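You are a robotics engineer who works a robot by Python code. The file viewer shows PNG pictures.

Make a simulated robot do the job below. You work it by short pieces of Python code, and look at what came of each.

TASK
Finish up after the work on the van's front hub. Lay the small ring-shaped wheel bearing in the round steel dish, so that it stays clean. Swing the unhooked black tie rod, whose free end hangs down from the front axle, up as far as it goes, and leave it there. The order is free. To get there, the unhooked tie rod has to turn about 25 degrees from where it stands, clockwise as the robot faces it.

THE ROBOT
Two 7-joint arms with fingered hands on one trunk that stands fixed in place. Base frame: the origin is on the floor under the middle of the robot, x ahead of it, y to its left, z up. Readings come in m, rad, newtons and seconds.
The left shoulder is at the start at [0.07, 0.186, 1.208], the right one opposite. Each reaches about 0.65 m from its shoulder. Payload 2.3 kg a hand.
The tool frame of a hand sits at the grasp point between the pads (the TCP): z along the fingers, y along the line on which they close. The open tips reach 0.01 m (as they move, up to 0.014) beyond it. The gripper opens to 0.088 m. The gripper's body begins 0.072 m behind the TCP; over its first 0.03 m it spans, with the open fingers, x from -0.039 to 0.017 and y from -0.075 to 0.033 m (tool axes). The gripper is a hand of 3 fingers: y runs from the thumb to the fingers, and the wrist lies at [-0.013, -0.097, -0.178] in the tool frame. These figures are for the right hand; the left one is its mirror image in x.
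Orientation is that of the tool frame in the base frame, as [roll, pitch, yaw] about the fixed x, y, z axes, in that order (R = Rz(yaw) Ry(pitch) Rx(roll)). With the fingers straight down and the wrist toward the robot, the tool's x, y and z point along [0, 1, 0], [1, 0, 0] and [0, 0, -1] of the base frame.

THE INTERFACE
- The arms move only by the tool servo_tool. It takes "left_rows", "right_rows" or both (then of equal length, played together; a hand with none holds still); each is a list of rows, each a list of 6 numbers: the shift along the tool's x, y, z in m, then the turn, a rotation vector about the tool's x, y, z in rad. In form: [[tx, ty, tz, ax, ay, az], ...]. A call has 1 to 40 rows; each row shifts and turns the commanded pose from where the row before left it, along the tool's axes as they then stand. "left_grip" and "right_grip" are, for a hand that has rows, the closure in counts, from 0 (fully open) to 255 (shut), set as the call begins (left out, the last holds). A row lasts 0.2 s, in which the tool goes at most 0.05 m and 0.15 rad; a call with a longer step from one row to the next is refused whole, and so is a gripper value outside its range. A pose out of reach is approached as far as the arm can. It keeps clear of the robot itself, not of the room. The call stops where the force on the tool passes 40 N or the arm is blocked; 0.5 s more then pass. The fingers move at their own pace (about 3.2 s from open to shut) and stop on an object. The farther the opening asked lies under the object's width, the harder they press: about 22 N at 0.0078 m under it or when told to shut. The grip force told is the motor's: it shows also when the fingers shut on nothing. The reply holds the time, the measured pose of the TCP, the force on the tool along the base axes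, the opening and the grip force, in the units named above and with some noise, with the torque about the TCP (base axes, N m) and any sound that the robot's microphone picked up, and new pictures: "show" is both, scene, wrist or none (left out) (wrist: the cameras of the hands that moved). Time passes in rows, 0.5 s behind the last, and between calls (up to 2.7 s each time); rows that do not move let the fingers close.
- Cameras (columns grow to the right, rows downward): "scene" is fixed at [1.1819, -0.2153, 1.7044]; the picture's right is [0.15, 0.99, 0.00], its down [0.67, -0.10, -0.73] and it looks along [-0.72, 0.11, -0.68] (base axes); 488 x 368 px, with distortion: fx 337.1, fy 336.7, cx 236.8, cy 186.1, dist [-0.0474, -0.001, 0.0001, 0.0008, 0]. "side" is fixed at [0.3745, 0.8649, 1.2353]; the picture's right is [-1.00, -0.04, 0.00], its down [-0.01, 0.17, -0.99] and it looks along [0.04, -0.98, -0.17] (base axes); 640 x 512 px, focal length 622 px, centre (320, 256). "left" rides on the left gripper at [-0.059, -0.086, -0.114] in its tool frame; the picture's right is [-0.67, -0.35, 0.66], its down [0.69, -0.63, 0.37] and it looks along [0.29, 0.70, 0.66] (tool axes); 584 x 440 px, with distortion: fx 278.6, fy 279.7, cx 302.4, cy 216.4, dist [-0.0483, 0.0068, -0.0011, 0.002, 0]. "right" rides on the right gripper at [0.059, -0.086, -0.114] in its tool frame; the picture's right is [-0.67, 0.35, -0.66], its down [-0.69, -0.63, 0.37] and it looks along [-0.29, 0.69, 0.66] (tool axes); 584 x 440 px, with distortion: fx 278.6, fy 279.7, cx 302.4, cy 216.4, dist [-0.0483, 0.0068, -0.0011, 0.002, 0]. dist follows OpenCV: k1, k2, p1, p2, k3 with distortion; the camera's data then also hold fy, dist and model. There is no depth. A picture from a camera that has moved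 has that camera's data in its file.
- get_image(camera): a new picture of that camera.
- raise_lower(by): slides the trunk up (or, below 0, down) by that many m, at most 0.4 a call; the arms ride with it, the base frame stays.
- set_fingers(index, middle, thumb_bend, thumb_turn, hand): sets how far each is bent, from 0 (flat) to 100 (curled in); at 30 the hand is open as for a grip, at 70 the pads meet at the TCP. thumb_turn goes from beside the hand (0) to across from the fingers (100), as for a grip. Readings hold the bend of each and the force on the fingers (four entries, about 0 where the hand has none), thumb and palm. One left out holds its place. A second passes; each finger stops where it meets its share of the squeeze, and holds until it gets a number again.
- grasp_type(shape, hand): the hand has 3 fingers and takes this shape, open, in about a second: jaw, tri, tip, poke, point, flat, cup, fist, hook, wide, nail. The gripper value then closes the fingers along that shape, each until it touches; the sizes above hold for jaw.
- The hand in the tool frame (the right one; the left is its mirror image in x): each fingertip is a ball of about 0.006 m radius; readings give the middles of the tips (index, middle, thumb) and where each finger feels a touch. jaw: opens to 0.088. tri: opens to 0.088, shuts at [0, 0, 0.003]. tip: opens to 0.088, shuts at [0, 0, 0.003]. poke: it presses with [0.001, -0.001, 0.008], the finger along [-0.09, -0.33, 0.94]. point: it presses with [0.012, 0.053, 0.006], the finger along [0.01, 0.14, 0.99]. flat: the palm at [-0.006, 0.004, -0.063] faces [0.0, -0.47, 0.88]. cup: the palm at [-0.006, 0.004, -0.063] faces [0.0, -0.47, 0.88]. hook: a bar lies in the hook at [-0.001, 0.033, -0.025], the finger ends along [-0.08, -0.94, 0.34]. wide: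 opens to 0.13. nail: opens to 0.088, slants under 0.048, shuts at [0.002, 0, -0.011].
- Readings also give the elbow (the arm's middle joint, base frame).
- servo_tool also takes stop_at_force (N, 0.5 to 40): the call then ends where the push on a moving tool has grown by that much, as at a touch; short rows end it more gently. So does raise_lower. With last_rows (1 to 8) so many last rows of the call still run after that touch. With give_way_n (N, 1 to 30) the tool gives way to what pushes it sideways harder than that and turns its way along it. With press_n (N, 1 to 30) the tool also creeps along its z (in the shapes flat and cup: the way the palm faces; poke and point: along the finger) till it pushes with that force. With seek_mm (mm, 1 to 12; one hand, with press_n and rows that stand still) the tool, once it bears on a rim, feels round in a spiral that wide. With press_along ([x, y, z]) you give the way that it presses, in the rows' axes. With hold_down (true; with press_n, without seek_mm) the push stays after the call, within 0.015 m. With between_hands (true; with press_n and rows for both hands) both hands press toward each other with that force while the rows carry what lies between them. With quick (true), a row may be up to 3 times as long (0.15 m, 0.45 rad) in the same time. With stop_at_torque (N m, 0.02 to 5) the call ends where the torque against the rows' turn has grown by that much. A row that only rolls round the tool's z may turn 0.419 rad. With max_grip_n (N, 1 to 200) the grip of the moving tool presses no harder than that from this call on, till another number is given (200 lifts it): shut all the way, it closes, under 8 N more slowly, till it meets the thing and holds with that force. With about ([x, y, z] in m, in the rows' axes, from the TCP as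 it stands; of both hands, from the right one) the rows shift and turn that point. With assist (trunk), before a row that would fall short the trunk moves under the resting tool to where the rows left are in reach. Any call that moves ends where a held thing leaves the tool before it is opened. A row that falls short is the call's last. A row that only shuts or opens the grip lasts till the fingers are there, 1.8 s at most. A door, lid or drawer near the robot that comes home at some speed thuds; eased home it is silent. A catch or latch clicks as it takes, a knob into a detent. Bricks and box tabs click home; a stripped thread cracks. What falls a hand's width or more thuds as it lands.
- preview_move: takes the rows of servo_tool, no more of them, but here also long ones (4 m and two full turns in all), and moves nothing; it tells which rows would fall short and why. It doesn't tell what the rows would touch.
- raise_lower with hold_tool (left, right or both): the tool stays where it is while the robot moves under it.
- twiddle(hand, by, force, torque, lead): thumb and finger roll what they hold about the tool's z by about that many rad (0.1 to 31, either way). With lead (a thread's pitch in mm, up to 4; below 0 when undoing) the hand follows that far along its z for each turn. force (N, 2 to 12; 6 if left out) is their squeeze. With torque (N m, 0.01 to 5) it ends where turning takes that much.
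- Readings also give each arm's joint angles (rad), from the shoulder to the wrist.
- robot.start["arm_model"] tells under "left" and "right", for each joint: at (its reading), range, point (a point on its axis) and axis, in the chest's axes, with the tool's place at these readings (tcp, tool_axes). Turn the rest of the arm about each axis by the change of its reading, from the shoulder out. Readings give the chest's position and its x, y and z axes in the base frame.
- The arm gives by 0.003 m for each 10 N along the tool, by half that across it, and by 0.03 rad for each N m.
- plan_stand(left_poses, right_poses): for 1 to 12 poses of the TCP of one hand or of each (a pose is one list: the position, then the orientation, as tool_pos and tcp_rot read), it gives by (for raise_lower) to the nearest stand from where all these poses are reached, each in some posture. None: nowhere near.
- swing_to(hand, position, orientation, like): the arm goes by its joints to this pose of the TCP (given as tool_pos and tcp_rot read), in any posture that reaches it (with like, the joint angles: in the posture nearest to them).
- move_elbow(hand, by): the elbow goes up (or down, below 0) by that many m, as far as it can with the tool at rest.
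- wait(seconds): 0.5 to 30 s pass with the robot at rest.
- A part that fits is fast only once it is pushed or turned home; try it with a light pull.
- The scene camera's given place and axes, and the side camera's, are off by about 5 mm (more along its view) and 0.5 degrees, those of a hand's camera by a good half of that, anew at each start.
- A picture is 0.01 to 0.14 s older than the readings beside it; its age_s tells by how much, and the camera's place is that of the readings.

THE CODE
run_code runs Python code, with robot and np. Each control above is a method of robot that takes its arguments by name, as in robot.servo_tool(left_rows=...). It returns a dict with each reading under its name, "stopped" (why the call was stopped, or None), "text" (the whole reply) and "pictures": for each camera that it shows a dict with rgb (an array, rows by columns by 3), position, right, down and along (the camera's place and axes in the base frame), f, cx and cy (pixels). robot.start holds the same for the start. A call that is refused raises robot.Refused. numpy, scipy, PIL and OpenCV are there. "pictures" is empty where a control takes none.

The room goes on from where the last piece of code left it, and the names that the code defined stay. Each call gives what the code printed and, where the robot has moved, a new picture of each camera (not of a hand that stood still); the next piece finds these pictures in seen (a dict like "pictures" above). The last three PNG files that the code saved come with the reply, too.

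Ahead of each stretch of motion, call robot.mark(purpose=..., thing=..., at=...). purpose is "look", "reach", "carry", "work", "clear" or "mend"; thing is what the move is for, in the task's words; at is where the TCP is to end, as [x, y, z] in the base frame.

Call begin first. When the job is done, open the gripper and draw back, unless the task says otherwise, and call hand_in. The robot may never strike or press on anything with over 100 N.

Request:
begin()

```text
The code runs in /workdir/runs/start0.
clock: 0.0
left_tool_pos: [0.4243, 0.2757, 1.2711]
left_tcp_rot: [-3.14, 0.002, 1.571]
left_wrist_force: [-0.2, 0.5, 0.1]
left_ft_torque: [0.0, 0.02, 0.0]
left_gripper_width: 0.0877
left_gripper_force: 0.1
left_shape: jaw
left_bend: [30.0, 30.0, 30.0, 97.0]
left_finger forces: [0.0, 0.1, 0.1, 0.0, 0.0, 0.0]
left_fingertips: [[-0.0056, 0.0491, 0.0019], [0.0089, 0.0495, 0.0025], [-0.0002, -0.0496, 0.001]]
left_joint angles: [2.688, -0.288, -1.005, 1.405, -2.107, 1.272, 2.236]
left_elbow: [0.1809, 0.1377, 1.4036]
right_tool_pos: [0.2579, -0.3734, 1.2714]
right_tcp_rot: [-3.14, -0.002, 1.571]
right_wrist_force: [-0.9, 0.3, 1.3]
right_ft_torque: [-0.02, -0.04, 0.03]
right_gripper_width: 0.0877
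right_gripper_force: 0.1
right_shape: jaw
right_bend: [30.0, 30.0, 30.0, 97.0]
right_finger forces: [0.0, 0.0, 0.1, 0.0, 0.0, 0.0]
right_fingertips: [[0.0052, 0.049, 0.0022], [-0.0092, 0.0495, 0.0032], [0.0003, -0.0503, 0.0007]]
right_joint angles: [2.635, -0.133, -1.747, 1.7, -2.016, 1.731, 1.501]
right_elbow: [0.1769, -0.1772, 1.4092]
trunk travel left (down, up): [-0.766, 0.074]
chest position: [0.0049, -0.0008, 1.2091]
chest axes: [[1.0, 0.0, -0.0035], [0.0, 1.0, 0.0008], [0.0035, -0.0008, 1.0]]
at 0 s; pictures: scene, right, left, side
```

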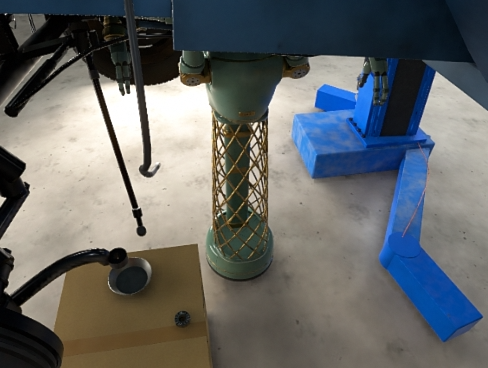

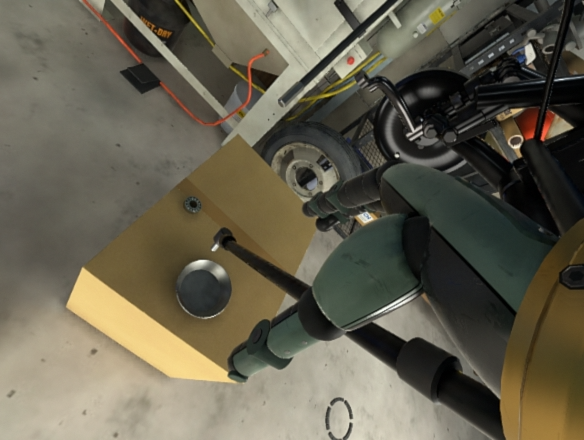

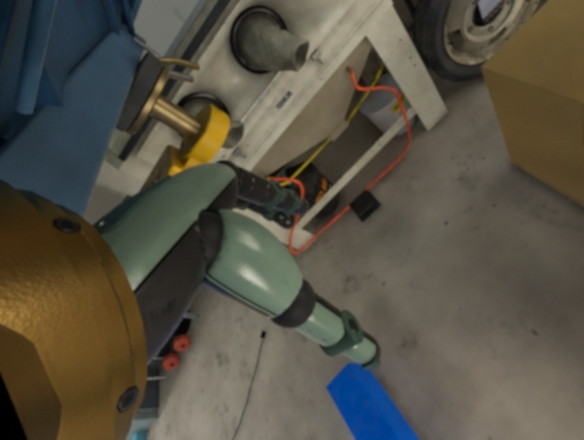

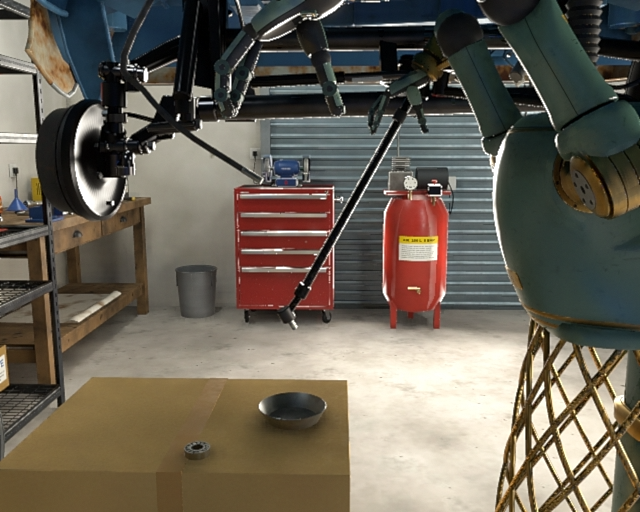

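```python
import cv2, json
from PIL import Image
S=robot.start
print(S.keys())
for k,p in S['pictures'].items():
    print(k,{a:(b if a!='rgb' else b.shape) for a,b in p.items()})
print(S['arm_model'])
def save(p,name,box=None,sc=2):
    im=Image.fromarray(np.asarray(p['rgb']).astype(np.uint8))
    if box: im=im.crop(box)
    im=im.resize((int(im.width*sc),int(im.height*sc)),Image.LANCZOS)
    im.save(name)
save(S['pictures']['scene'],'a.png',sc=3)
save(S['pictures']['side'],'b.png',sc=2.2)
save(S['pictures']['right'],'c.png',sc=2.4)
```

```text
dict_keys(['stopped', 'text', 'clock', 'left_tool_pos', 'left_tcp_rot', 'left_wrist_force', 'left_ft_torque', 'left_gripper_width', 'left_gripper_force', 'left_shape', 'left_bend', 'left_finger forces', 'left_fingertips', 'left_joint angles', 'left_elbow', 'right_tool_pos', 'right_tcp_rot', 'right_wrist_force', 'right_ft_torque', 'right_gripper_width', 'right_gripper_force', 'right_shape', 'right_bend', 'right_finger forces', 'right_fingertips', 'right_joint angles', 'right_elbow', 'trunk travel left (down, up)', 'chest position', 'chest axes', 'pictures', 'arm_model'])
scene {'position': array([ 1.1819, -0.2153,  1.7044]), 'right': array([0.1524, 0.9883, 0.    ]), 'down': array([ 0.6741, -0.1039, -0.7313]), 'along': array([-0.7227,  0.1114, -0.6821]), 'f': 337.1, 'cx': 236.8, 'cy': 186.1, 'fy': 336.7, 'dist': array([-0.0474, -0.001 ,  0.0001,  0.0008,  0.    ]), 'model': 'radial', 'age_s': 0.059, 'rgb': (368, 488, 3)}
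right {'position': array([ 0.1738, -0.3148,  1.3852]), 'right': array([ 0.3502, -0.6709,  0.6537]), 'down': array([-0.6291, -0.6855, -0.3664]), 'along': array([ 0.694 , -0.2829, -0.6621]), 'f': 278.6, 'cx': 302.4, 'cy': 216.4, 'fy': 279.7, 'dist': array([-0.0483,  0.0068, -0.0011,  0.002 ,  0.    ]), 'model': 'radial', 'age_s': 0.036, 'rgb': (440, 584, 3)}
left {'position': array([0.3404, 0.2164, 1.387 ]), 'right': array([-0.348 , -0.6689, -0.6569]), 'down': array([-0.6298,  0.6858, -0.3646]), 'along': array([ 0.6944,  0.2868, -0.66  ]), 'f': 278.6, 'cx': 302.4, 'cy': 216.4, 'fy': 279.7, 'dist': array([-0.0483,  0.0068, -0.0011,  0.002 ,  0.    ]), 'model': 'radial', 'age_s': 0.038, 'rgb': (440, 584, 3)}
side {'position': array([0.3745, 0.8649, 1.2353]), 'right': array([-0.9992, -0.0399,  0.    ]), 'down': array([-0.0067,  0.1679, -0.9858]), 'along': array([ 0.0394, -0.985 , -0.168 ]), 'f': 622.1, 'cx': 320.0, 'cy': 256.0, 'age_s': 0.047, 'rgb': (512, 640, 3)}
{'left': {'at': [2.68816, -0.28728, -1.00514, 1.40586, -2.10679, 1.27269, 2.23594], 'range': [[-1.15192, 2.96706], [-0.40143, 2.56563], [-2.56563, 2.56563], [0.03491, 2.51327], [-2.86234, 2.86234], [-2.00713, 2.00713], [-3.00197, 3.00197]], 'point': [[0.0657, 0.1332, -0.0002], [0.0657, 0.1869, -0.0002], [0.0944, 0.1675, 0.0591], [0.1747, 0.1409, 0.197], [0.2257, 0.1823, 0.2251], [0.3186, 0.2903, 0.2428], [0.352, 0.2902, 0.1991]], 'axis': [[0.0, -1.0, 0.0008], [-0.9005, 0.0004, 0.4349], [-0.4171, 0.2827, -0.8638], [-0.6941, 0.5144, 0.5035], [-0.6473, -0.7522, -0.1237], [-0.6254, 0.6168, -0.478], [-0.6067, 0.0008, 0.7949]], 'slides': [False, False, False, False, False, False, False], 'tcp': [0.4166, 0.2774, 0.0656], 'tool_axes': [[0.0001, 1.0, -0.001], [1.0, -0.0001, 0.0062], [0.0062, -0.001, -1.0]]}, 'right': {'at':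 [2.63475, -0.1323, -1.74638, 1.69908, -2.01568, 1.73084, 1.50168], 'range': [[-1.15192, 2.96706], [-0.40143, 2.56563], [-2.56563, 2.56563], [0.03491, 2.51327], [-2.86234, 2.86234], [-2.00713, 2.00713], [-3.00197, 3.00197]], 'point': [[0.0657, -0.1312, 0.0001], [0.0657, -0.1849, 0.0001], [0.0986, -0.1758, 0.0597], [0.1731, -0.1771, 0.2033], [0.1735, -0.2435, 0.2296], [0.1519, -0.3849, 0.2419], [0.1852, -0.3849, 0.1982]], 'axis': [[0.0, -1.0, 0.0008], [0.876, -0.0004, -0.4824], [0.4782, 0.1327, 0.8682], [0.8736, -0.1735, -0.4546], [-0.1508, -0.9848, 0.0861], [0.7936, -0.0687, 0.6046], [0.606, -0.0006, -0.7955]], 'slides': [False, False, False, False, False, False, False], 'tcp': [0.2497, -0.3723, 0.0646], 'tool_axes': [[0.0001, 1.0, -0.0006], [1.0, -0.0001, 0.0052], [0.0052, -0.0006, -1.0]]}}
at 0 s; pictures: a.png, b.png, c.png
```

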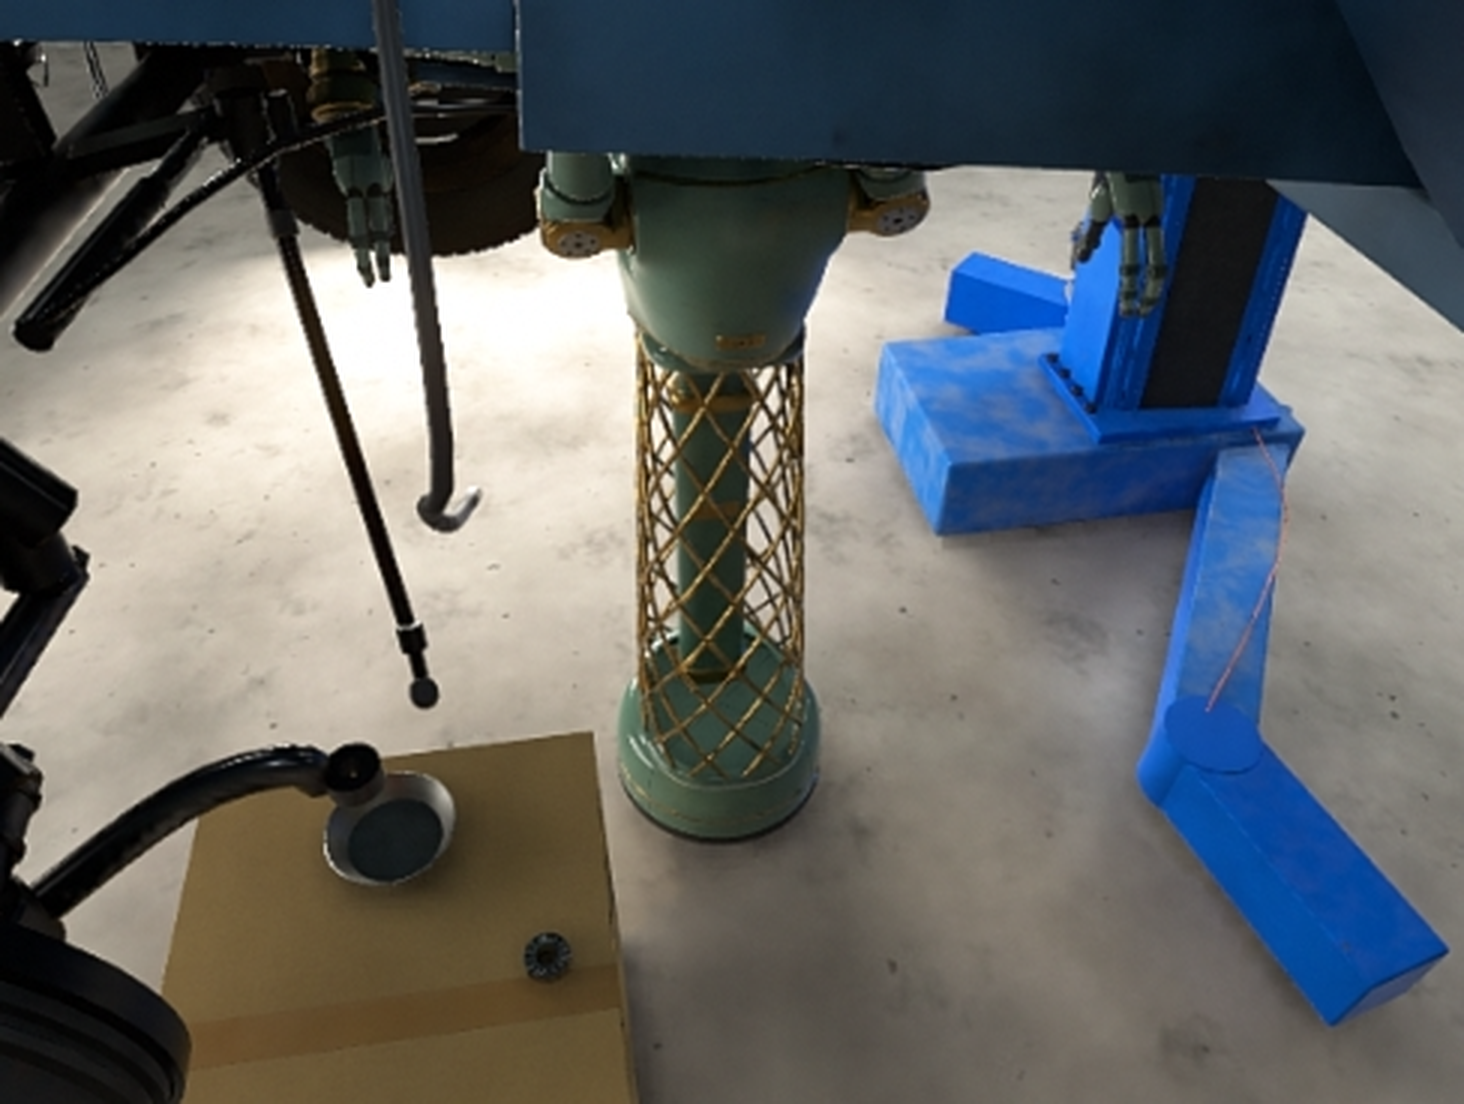

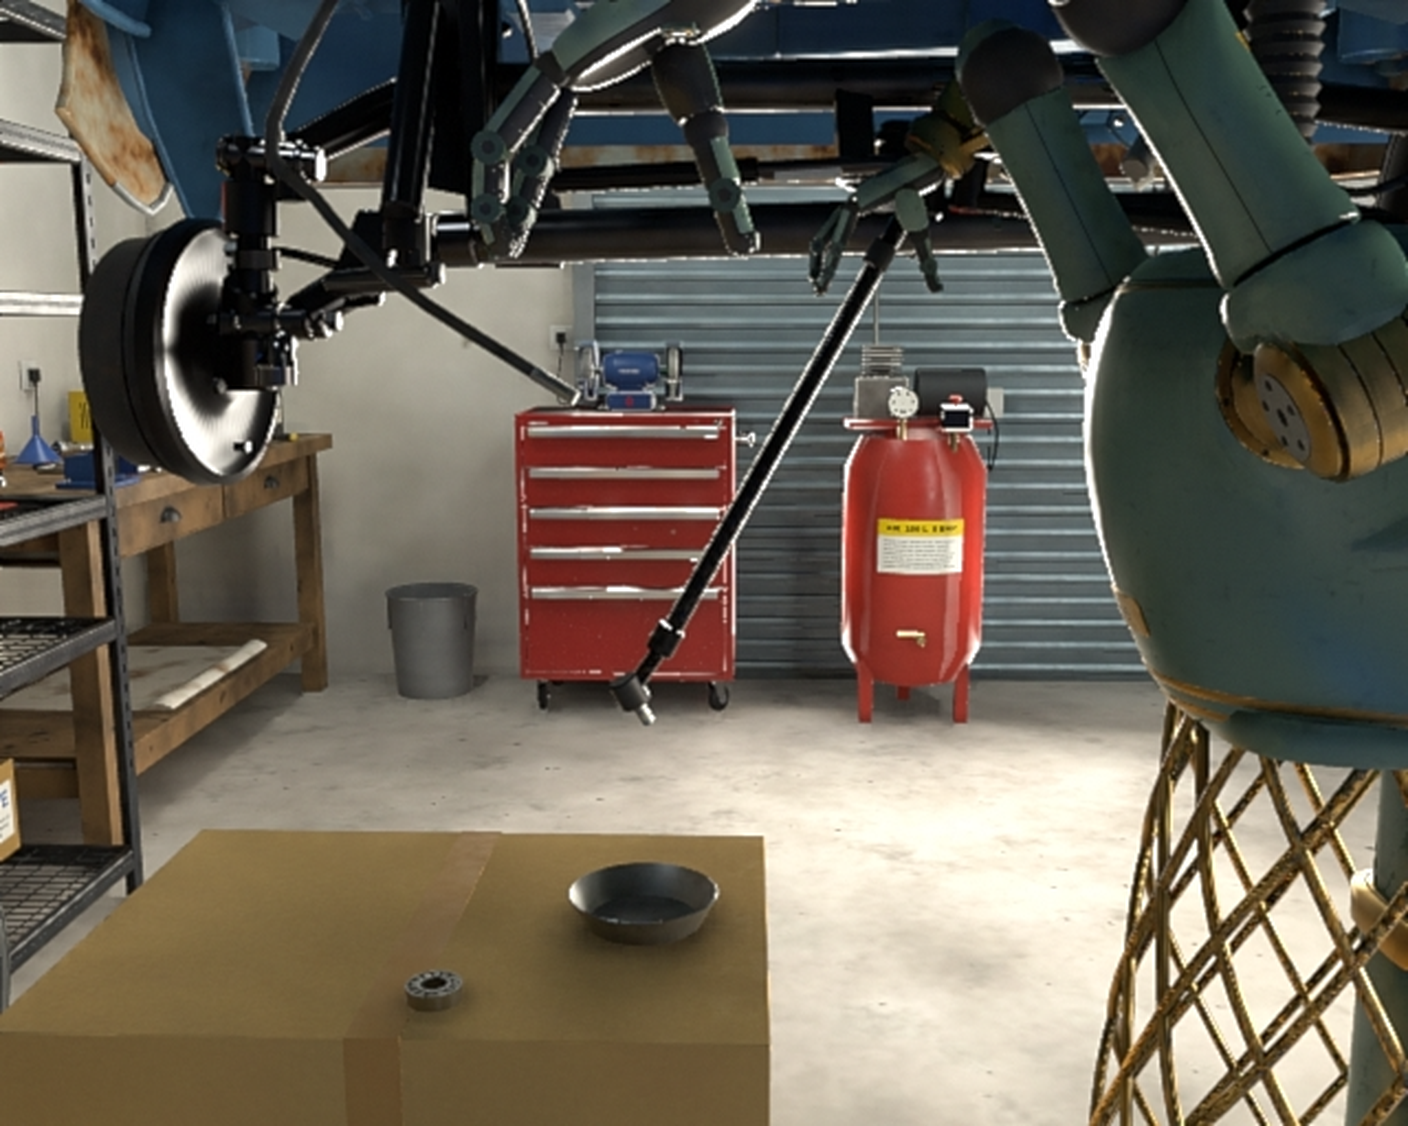

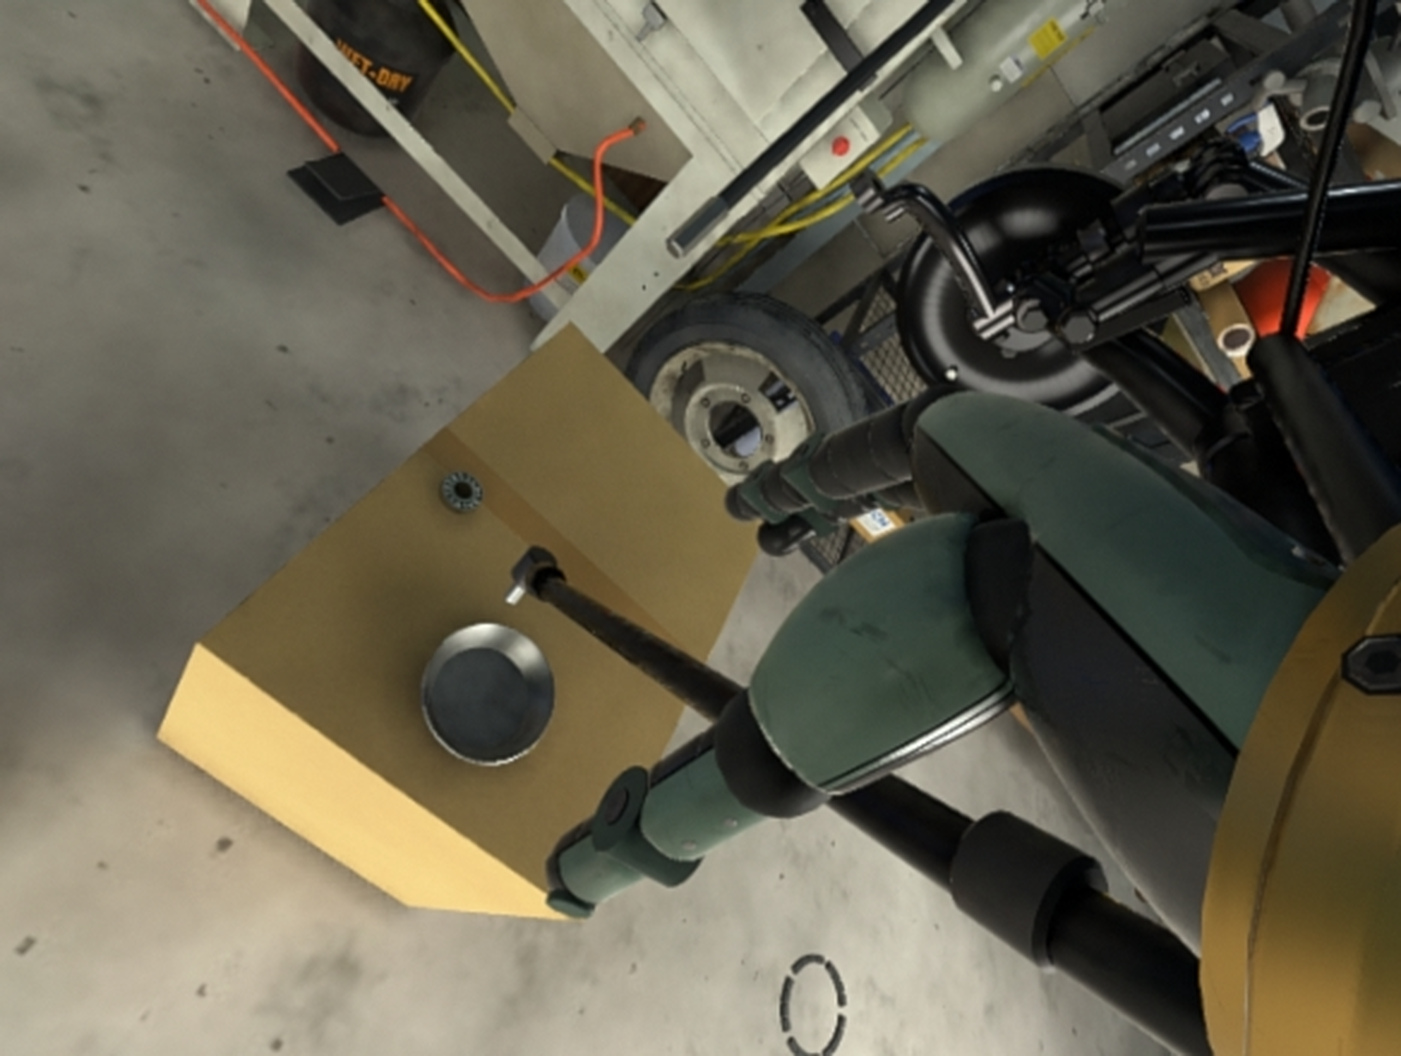

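```python
from scipy.spatial.transform import Rotation as Rot
from scipy.optimize import least_squares
P0=S['pictures']
def K(p): return np.array([[p['f'],0,p['cx']],[0,p.get('fy',p['f']),p['cy']],[0,0,1.]])
def D(p): return np.array(p.get('dist',np.zeros(5)),float)
def Rc(p): return np.array([p['right'],p['down'],p['along']],float)
def ray(p,uv):
    n=cv2.undistortPoints(np.array([[uv]],float),K(p),D(p))[0,0]
    d=Rc(p).T@np.array([n[0],n[1],1]); return np.array(p['position'],float),d/np.linalg.norm(d)
def proj(p,X):
    X=np.atleast_2d(np.array(X,float)); c=(X-p['position'])@Rc(p).T
    return cv2.projectPoints(c,np.zeros(3),np.zeros(3),K(p),D(p))[0][:,0,:]
def tri(obs):
    A=np.zeros((3,3));b=np.zeros(3)
    for p,uv in obs:
        o,d=ray(p,uv);M=np.eye(3)-np.outer(d,d);A+=M;b+=M@o
    X=np.linalg.solve(A,b)
    return X,[np.round(proj(p,X)[0]-uv,1) for p,uv in obs]
def onz(p,uv,z):
    o,d=ray(p,uv);return o+d*(z-o[2])/d[2]
def crop(p,box,sc=8,gamma=1.0,grid=10):
    a=np.asarray(p['rgb']).astype(np.float32)[box[1]:box[3],box[0]:box[2]]
    a=255*(a/255)**gamma
    a=cv2.resize(a,None,fx=sc,fy=sc,interpolation=cv2.INTER_CUBIC).clip(0,255).astype(np.uint8).copy()
    if grid:
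      for u in range((box[0]//grid+1)*grid,box[2],grid):
        x=int((u-box[0]+.5)*sc); cv2.line(a,(x,0),(x,8),(255,0,0),1); cv2.putText(a,str(u),(x-12,20),0,.4,(255,0,0),1)
      for v in range((box[1]//grid+1)*grid,box[3],grid):
        y=int((v-box[1]+.5)*sc); cv2.line(a,(0,y),(8,y),(255,0,0),1); cv2.putText(a,str(v),(10,y+4),0,.4,(255,0,0),1)
        for u in range((box[0]//grid+1)*grid,box[2],grid):
            cv2.circle(a,(int((u-box[0]+.5)*sc),y),1,(255,0,0),-1)
    return a
def sv(a,n): Image.fromarray(a).save(n)
def f(uv,sc): return (np.array(uv)+.5)/sc-.5
sc_,sd,rt=P0['scene'],P0['side'],P0['right']
print('bearing top',tri([(sc_,f((548,954),3)),(sd,f((434,984),2.2)),(rt,f((461,490),2.4))]))
print('dish rim c',tri([(sc_,f((389,827),3)),(sd,f((644,893),2.2)),(rt,f((488,694),2.4))]))
print('rod end',tri([(sc_,f((424,692),3)),(sd,f((630,690),2.2)),(rt,f((533,568),2.4))]))
print('box corner near',tri([(sc_,f((592,732),3)),(sd,f((769,1044),2.2)),(rt,f((197,644),2.4))]))
print('box corner far',tri([(sd,f((764,837),2.2)),(rt,f((585,920),2.4))]))
print('clamp low',tri([(sc_,f((411,637),3)),(sd,f((666,638),2.2))]))
print('clamp hi',tri([(sc_,f((283,225),3)),(sd,f((880,252),2.2)),(rt,f((1025,885),2.4))]))
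sv(crop(sc_,(40,0,180,120),9,0.5),'a.png')
sv(crop(sd,(340,10,500,150),8,0.5),'b.png')
sv(crop(sd,(260,260,340,350),10,0.7),'c.png')
```

```text
bearing top (array([ 0.66002387, -0.30643979,  0.6402391 ]), [array([2.7, 1.5]), array([ 5.7, -0.2]), array([ 3.2, -0.5])])
dish rim c (array([ 0.48029602, -0.48592547,  0.65437143]), [array([2.6, 1.2]), array([5. , 0.3]), array([ 4.9, -1.1])])
rod end (array([ 0.4868079 , -0.39826814,  0.89705343]), [array([2.7, 1.5]), array([4.5, 0.1]), array([ 5.2, -0.7])])
box corner near (array([ 0.35206796, -0.23927504,  0.62599226]), [array([1.9, 0.9]), array([ 5.5, -0.9]), array([ 5.3, -0.8])])
box corner far (array([ 0.35716885, -0.72920618,  0.6224098 ]), [array([3.1, 1. ]), array([ 2.2, -2.9])])
clamp low (array([ 0.4584295 , -0.40886652,  0.9502108 ]), [array([0.6, 1.8]), array([ 1.8, -2. ])])
clamp hi (array([ 0.25662783, -0.46799181,  1.30385984]), [array([0.9, 0.9]), array([2.3, 2.3]), array([14.2, -6.2])])
at 0 s; pictures: a.png, b.png, c.png
```

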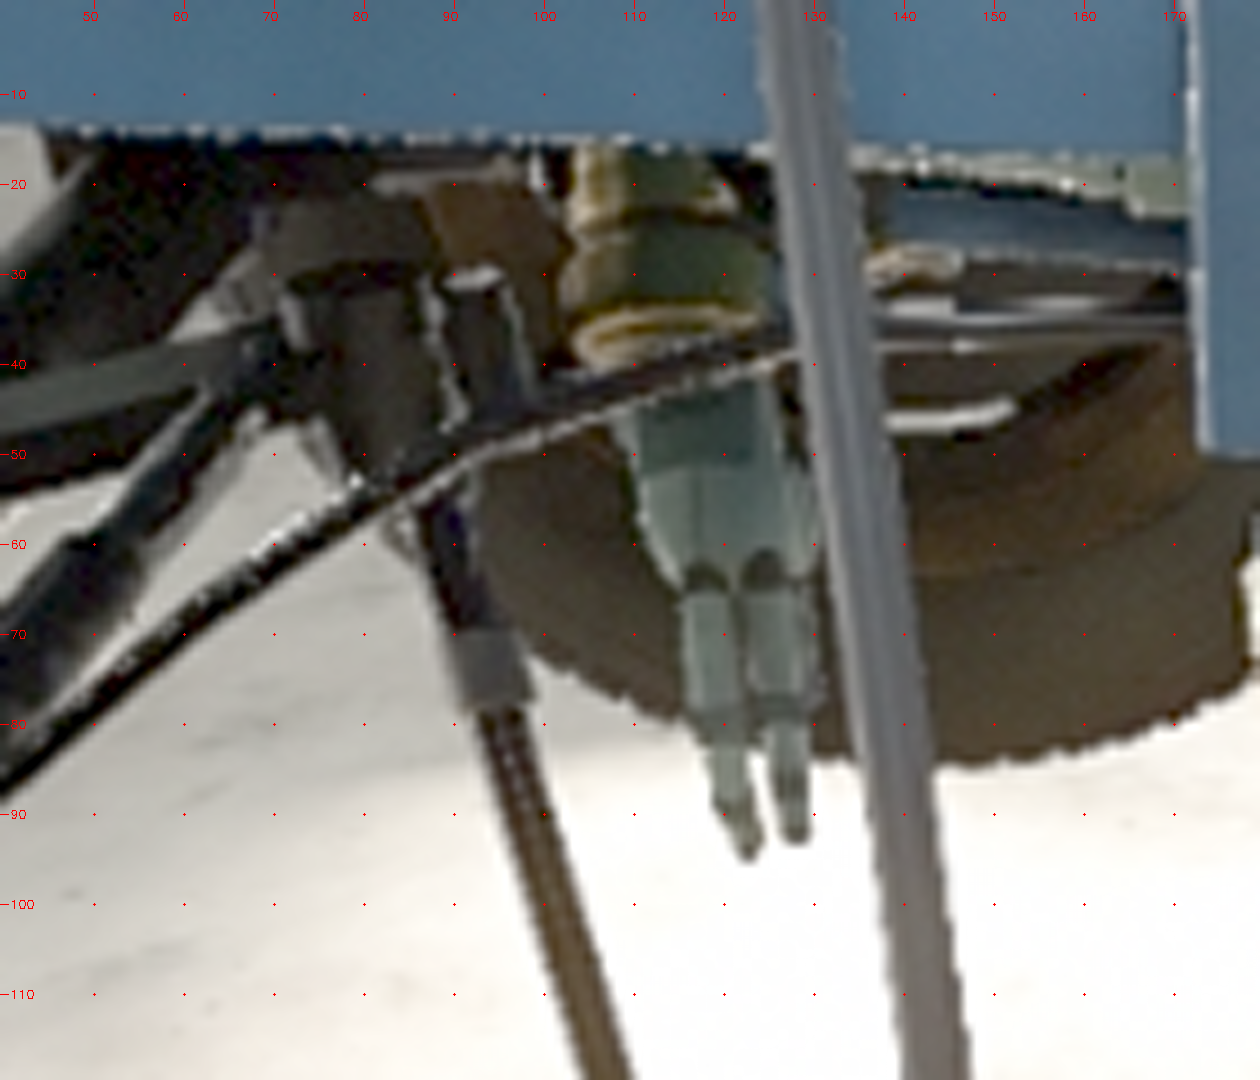

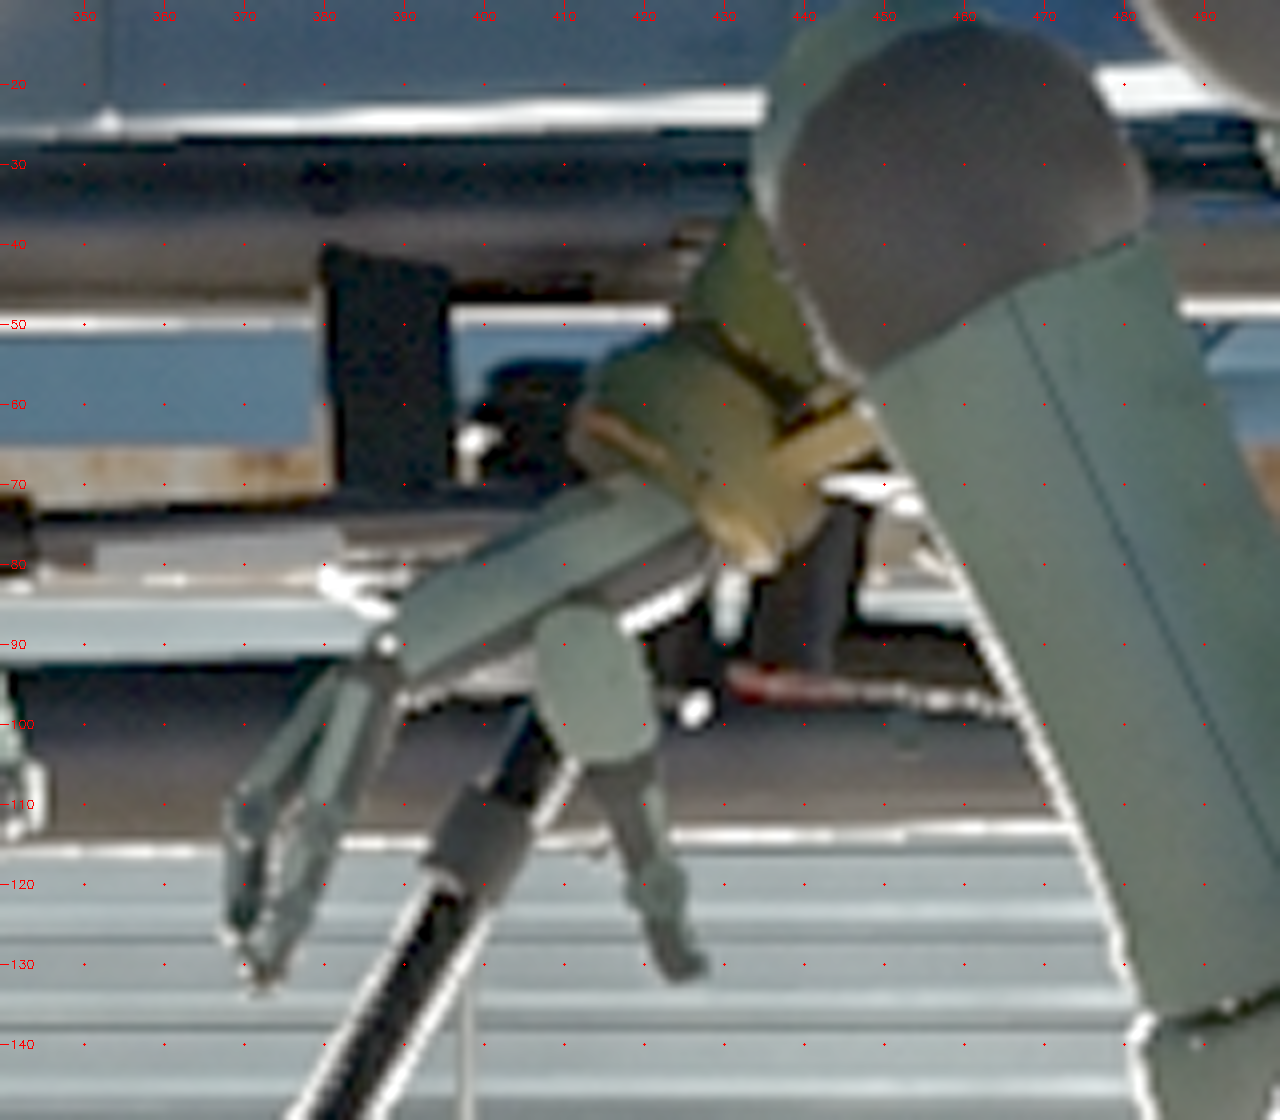

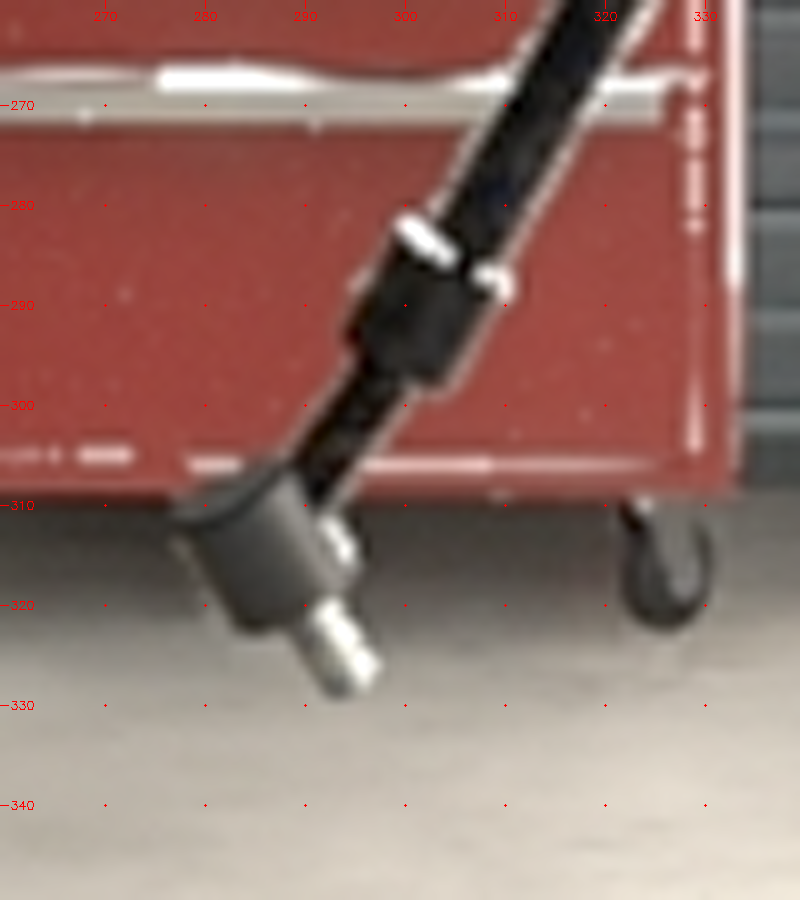

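```python
def avg(cam,n=6):
    ps=[]
    for i in range(n):
        r=robot.get_image(camera=cam)
        ps.append(r['pictures'][cam] if 'pictures' in r else r)
    p=dict(ps[-1]); p['rgb']=np.mean([q['rgb'] for q in ps],0); return p
sc_,sd,rt,lf=avg('scene'),avg('side'),avg('right'),avg('left',3)
def pose(r,h='right'): return np.array(r[h+'_tool_pos']),Rot.from_euler('xyz',r[h+'_tcp_rot']).as_matrix()
for h in('left','right'):
    p,R=pose(S,h); tips=p+np.array(S[h+'_fingertips'])@R.T
    print(h,tips,'\n',proj(sc_,tips),'\n',proj(sd,tips))
p,R=pose(S); tips=p+np.array(S['right_fingertips'])@R.T; print(proj(rt,tips))
sv(np.hstack([crop(sc_,(105,60,145,110),12,.7),crop(sc_,(350,65,400,115),12,.7)]),'a.png')
sv(np.vstack([crop(sd,(205,80,355,130),8,.6),crop(sd,(330,95,480,145),8,.6)]),'b.png')
sv(crop(rt,(160,180,340,400),6,.7),'c.png')
```

```text
left [[0.47339805 0.27010605 1.26913301]
 [0.47379414 0.28460491 1.26850337]
 [0.37469851 0.27548806 1.2701794 ]] 
 [[380.47715648 105.18584433]
 [385.63909655 105.1039192 ]
 [366.08634615  87.14579131]] 
 [[240.0263074  113.40520986]
 [236.97586124 113.19422871]
 [345.24167043 111.65879959]]
right [[ 0.30689537 -0.36818548  1.26913237]
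 [ 0.30739671 -0.38258334  1.26810277]
 [ 0.20759889 -0.37310901  1.27078071]] 
 [[132.67175765  92.59007943]
 [127.38848264  93.45007244]
 [133.45415379  76.44149711]] 
 [[380.21229388 132.25782861]
 [379.54068085 132.99860714]
 [431.42221532 131.40478779]]
[[313.09553373 209.19558853]
 [326.28217152 224.03099694]
 [247.32608029 359.87287677]]
at 17 s; pictures: a.png, b.png, c.png
```

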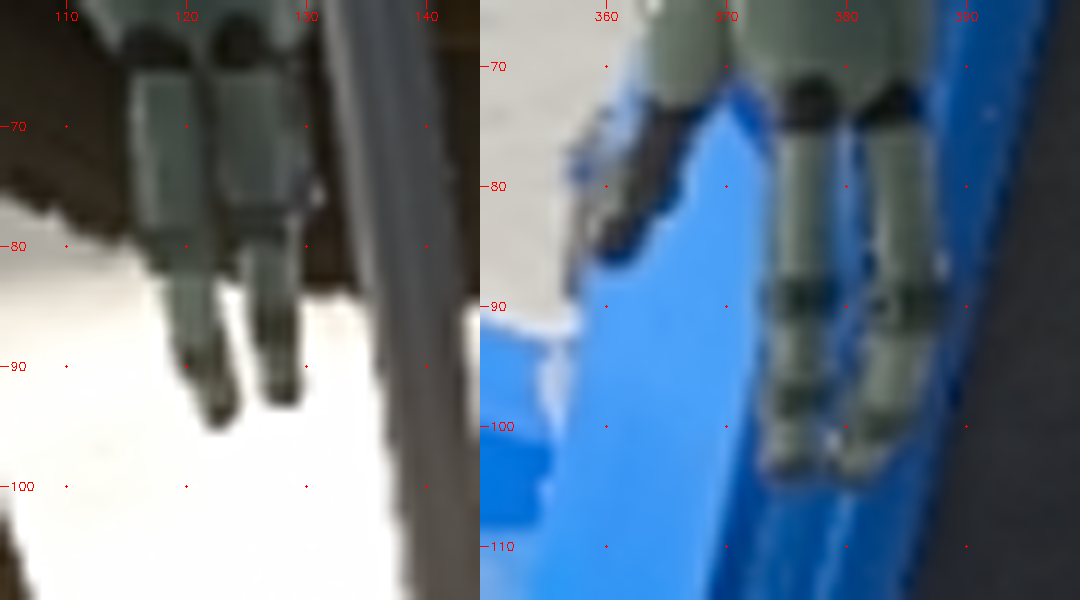

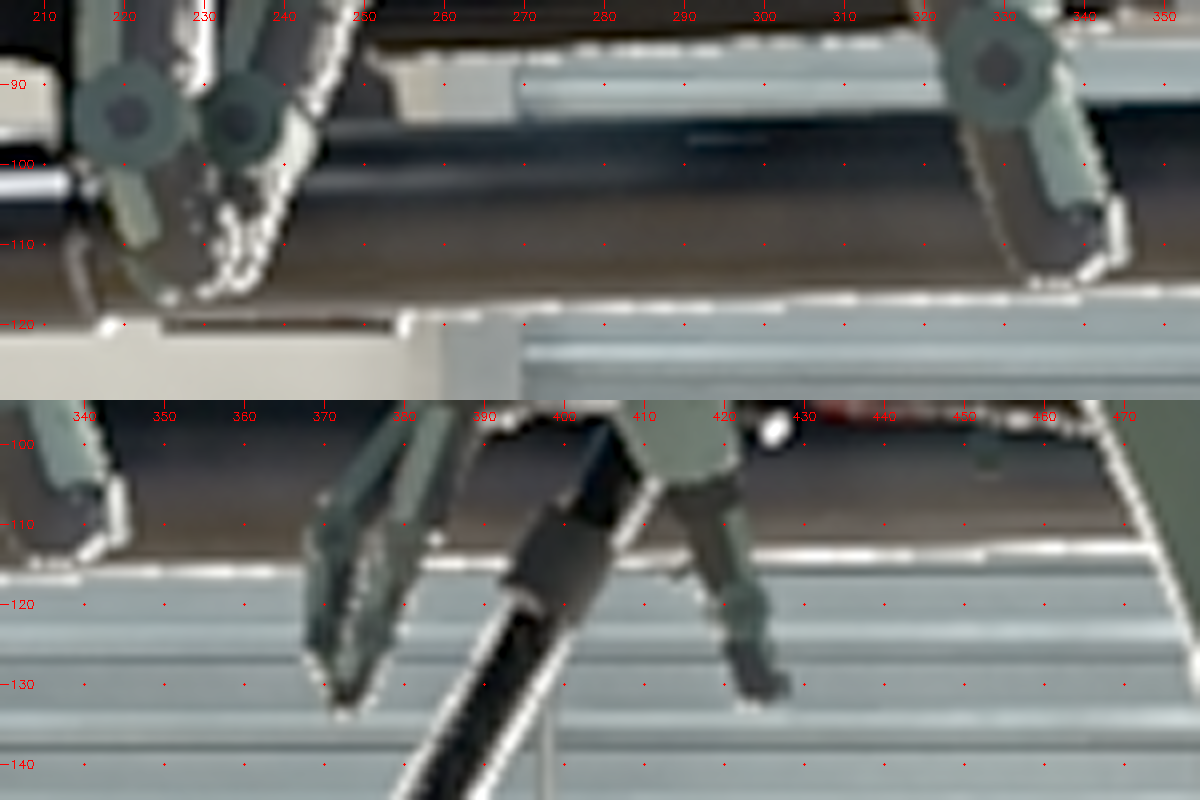

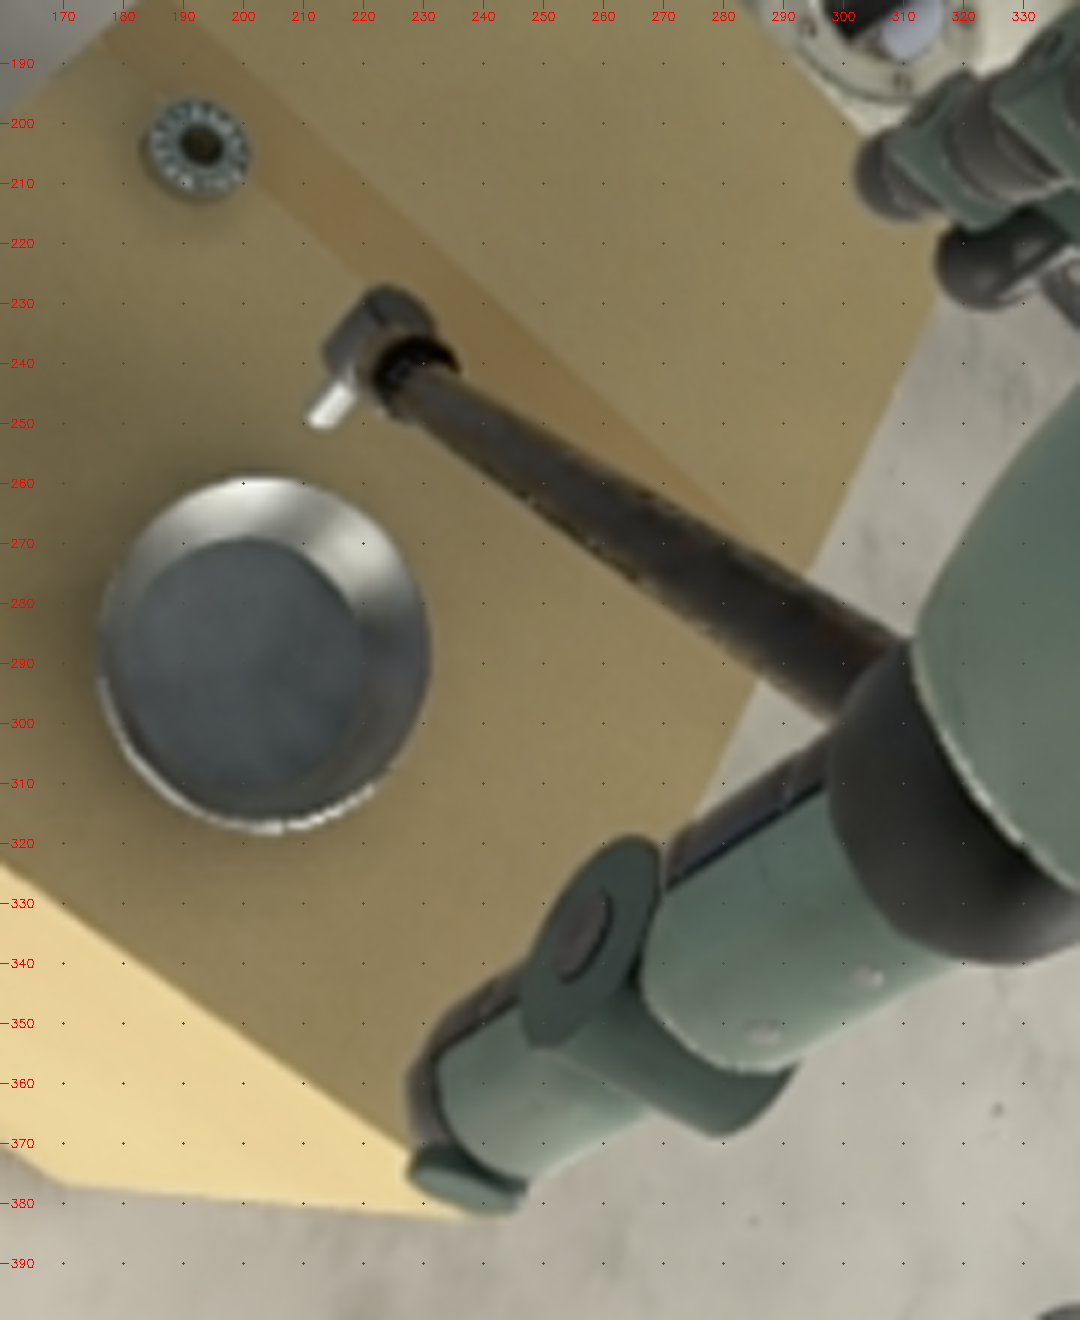

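```python
sv(np.hstack([crop(sc_,(100,250,200,335),7,.7)[:560],crop(sc_,(115,190,165,246),10,.7)]),'a.png')
sv(crop(sd,(170,370,360,490),7,.7),'b.png')
sv(crop(rt,(330,290,520,440),6,.5),'c.png')
```

```text
at 17 s; pictures: a.png, b.png, c.png
```

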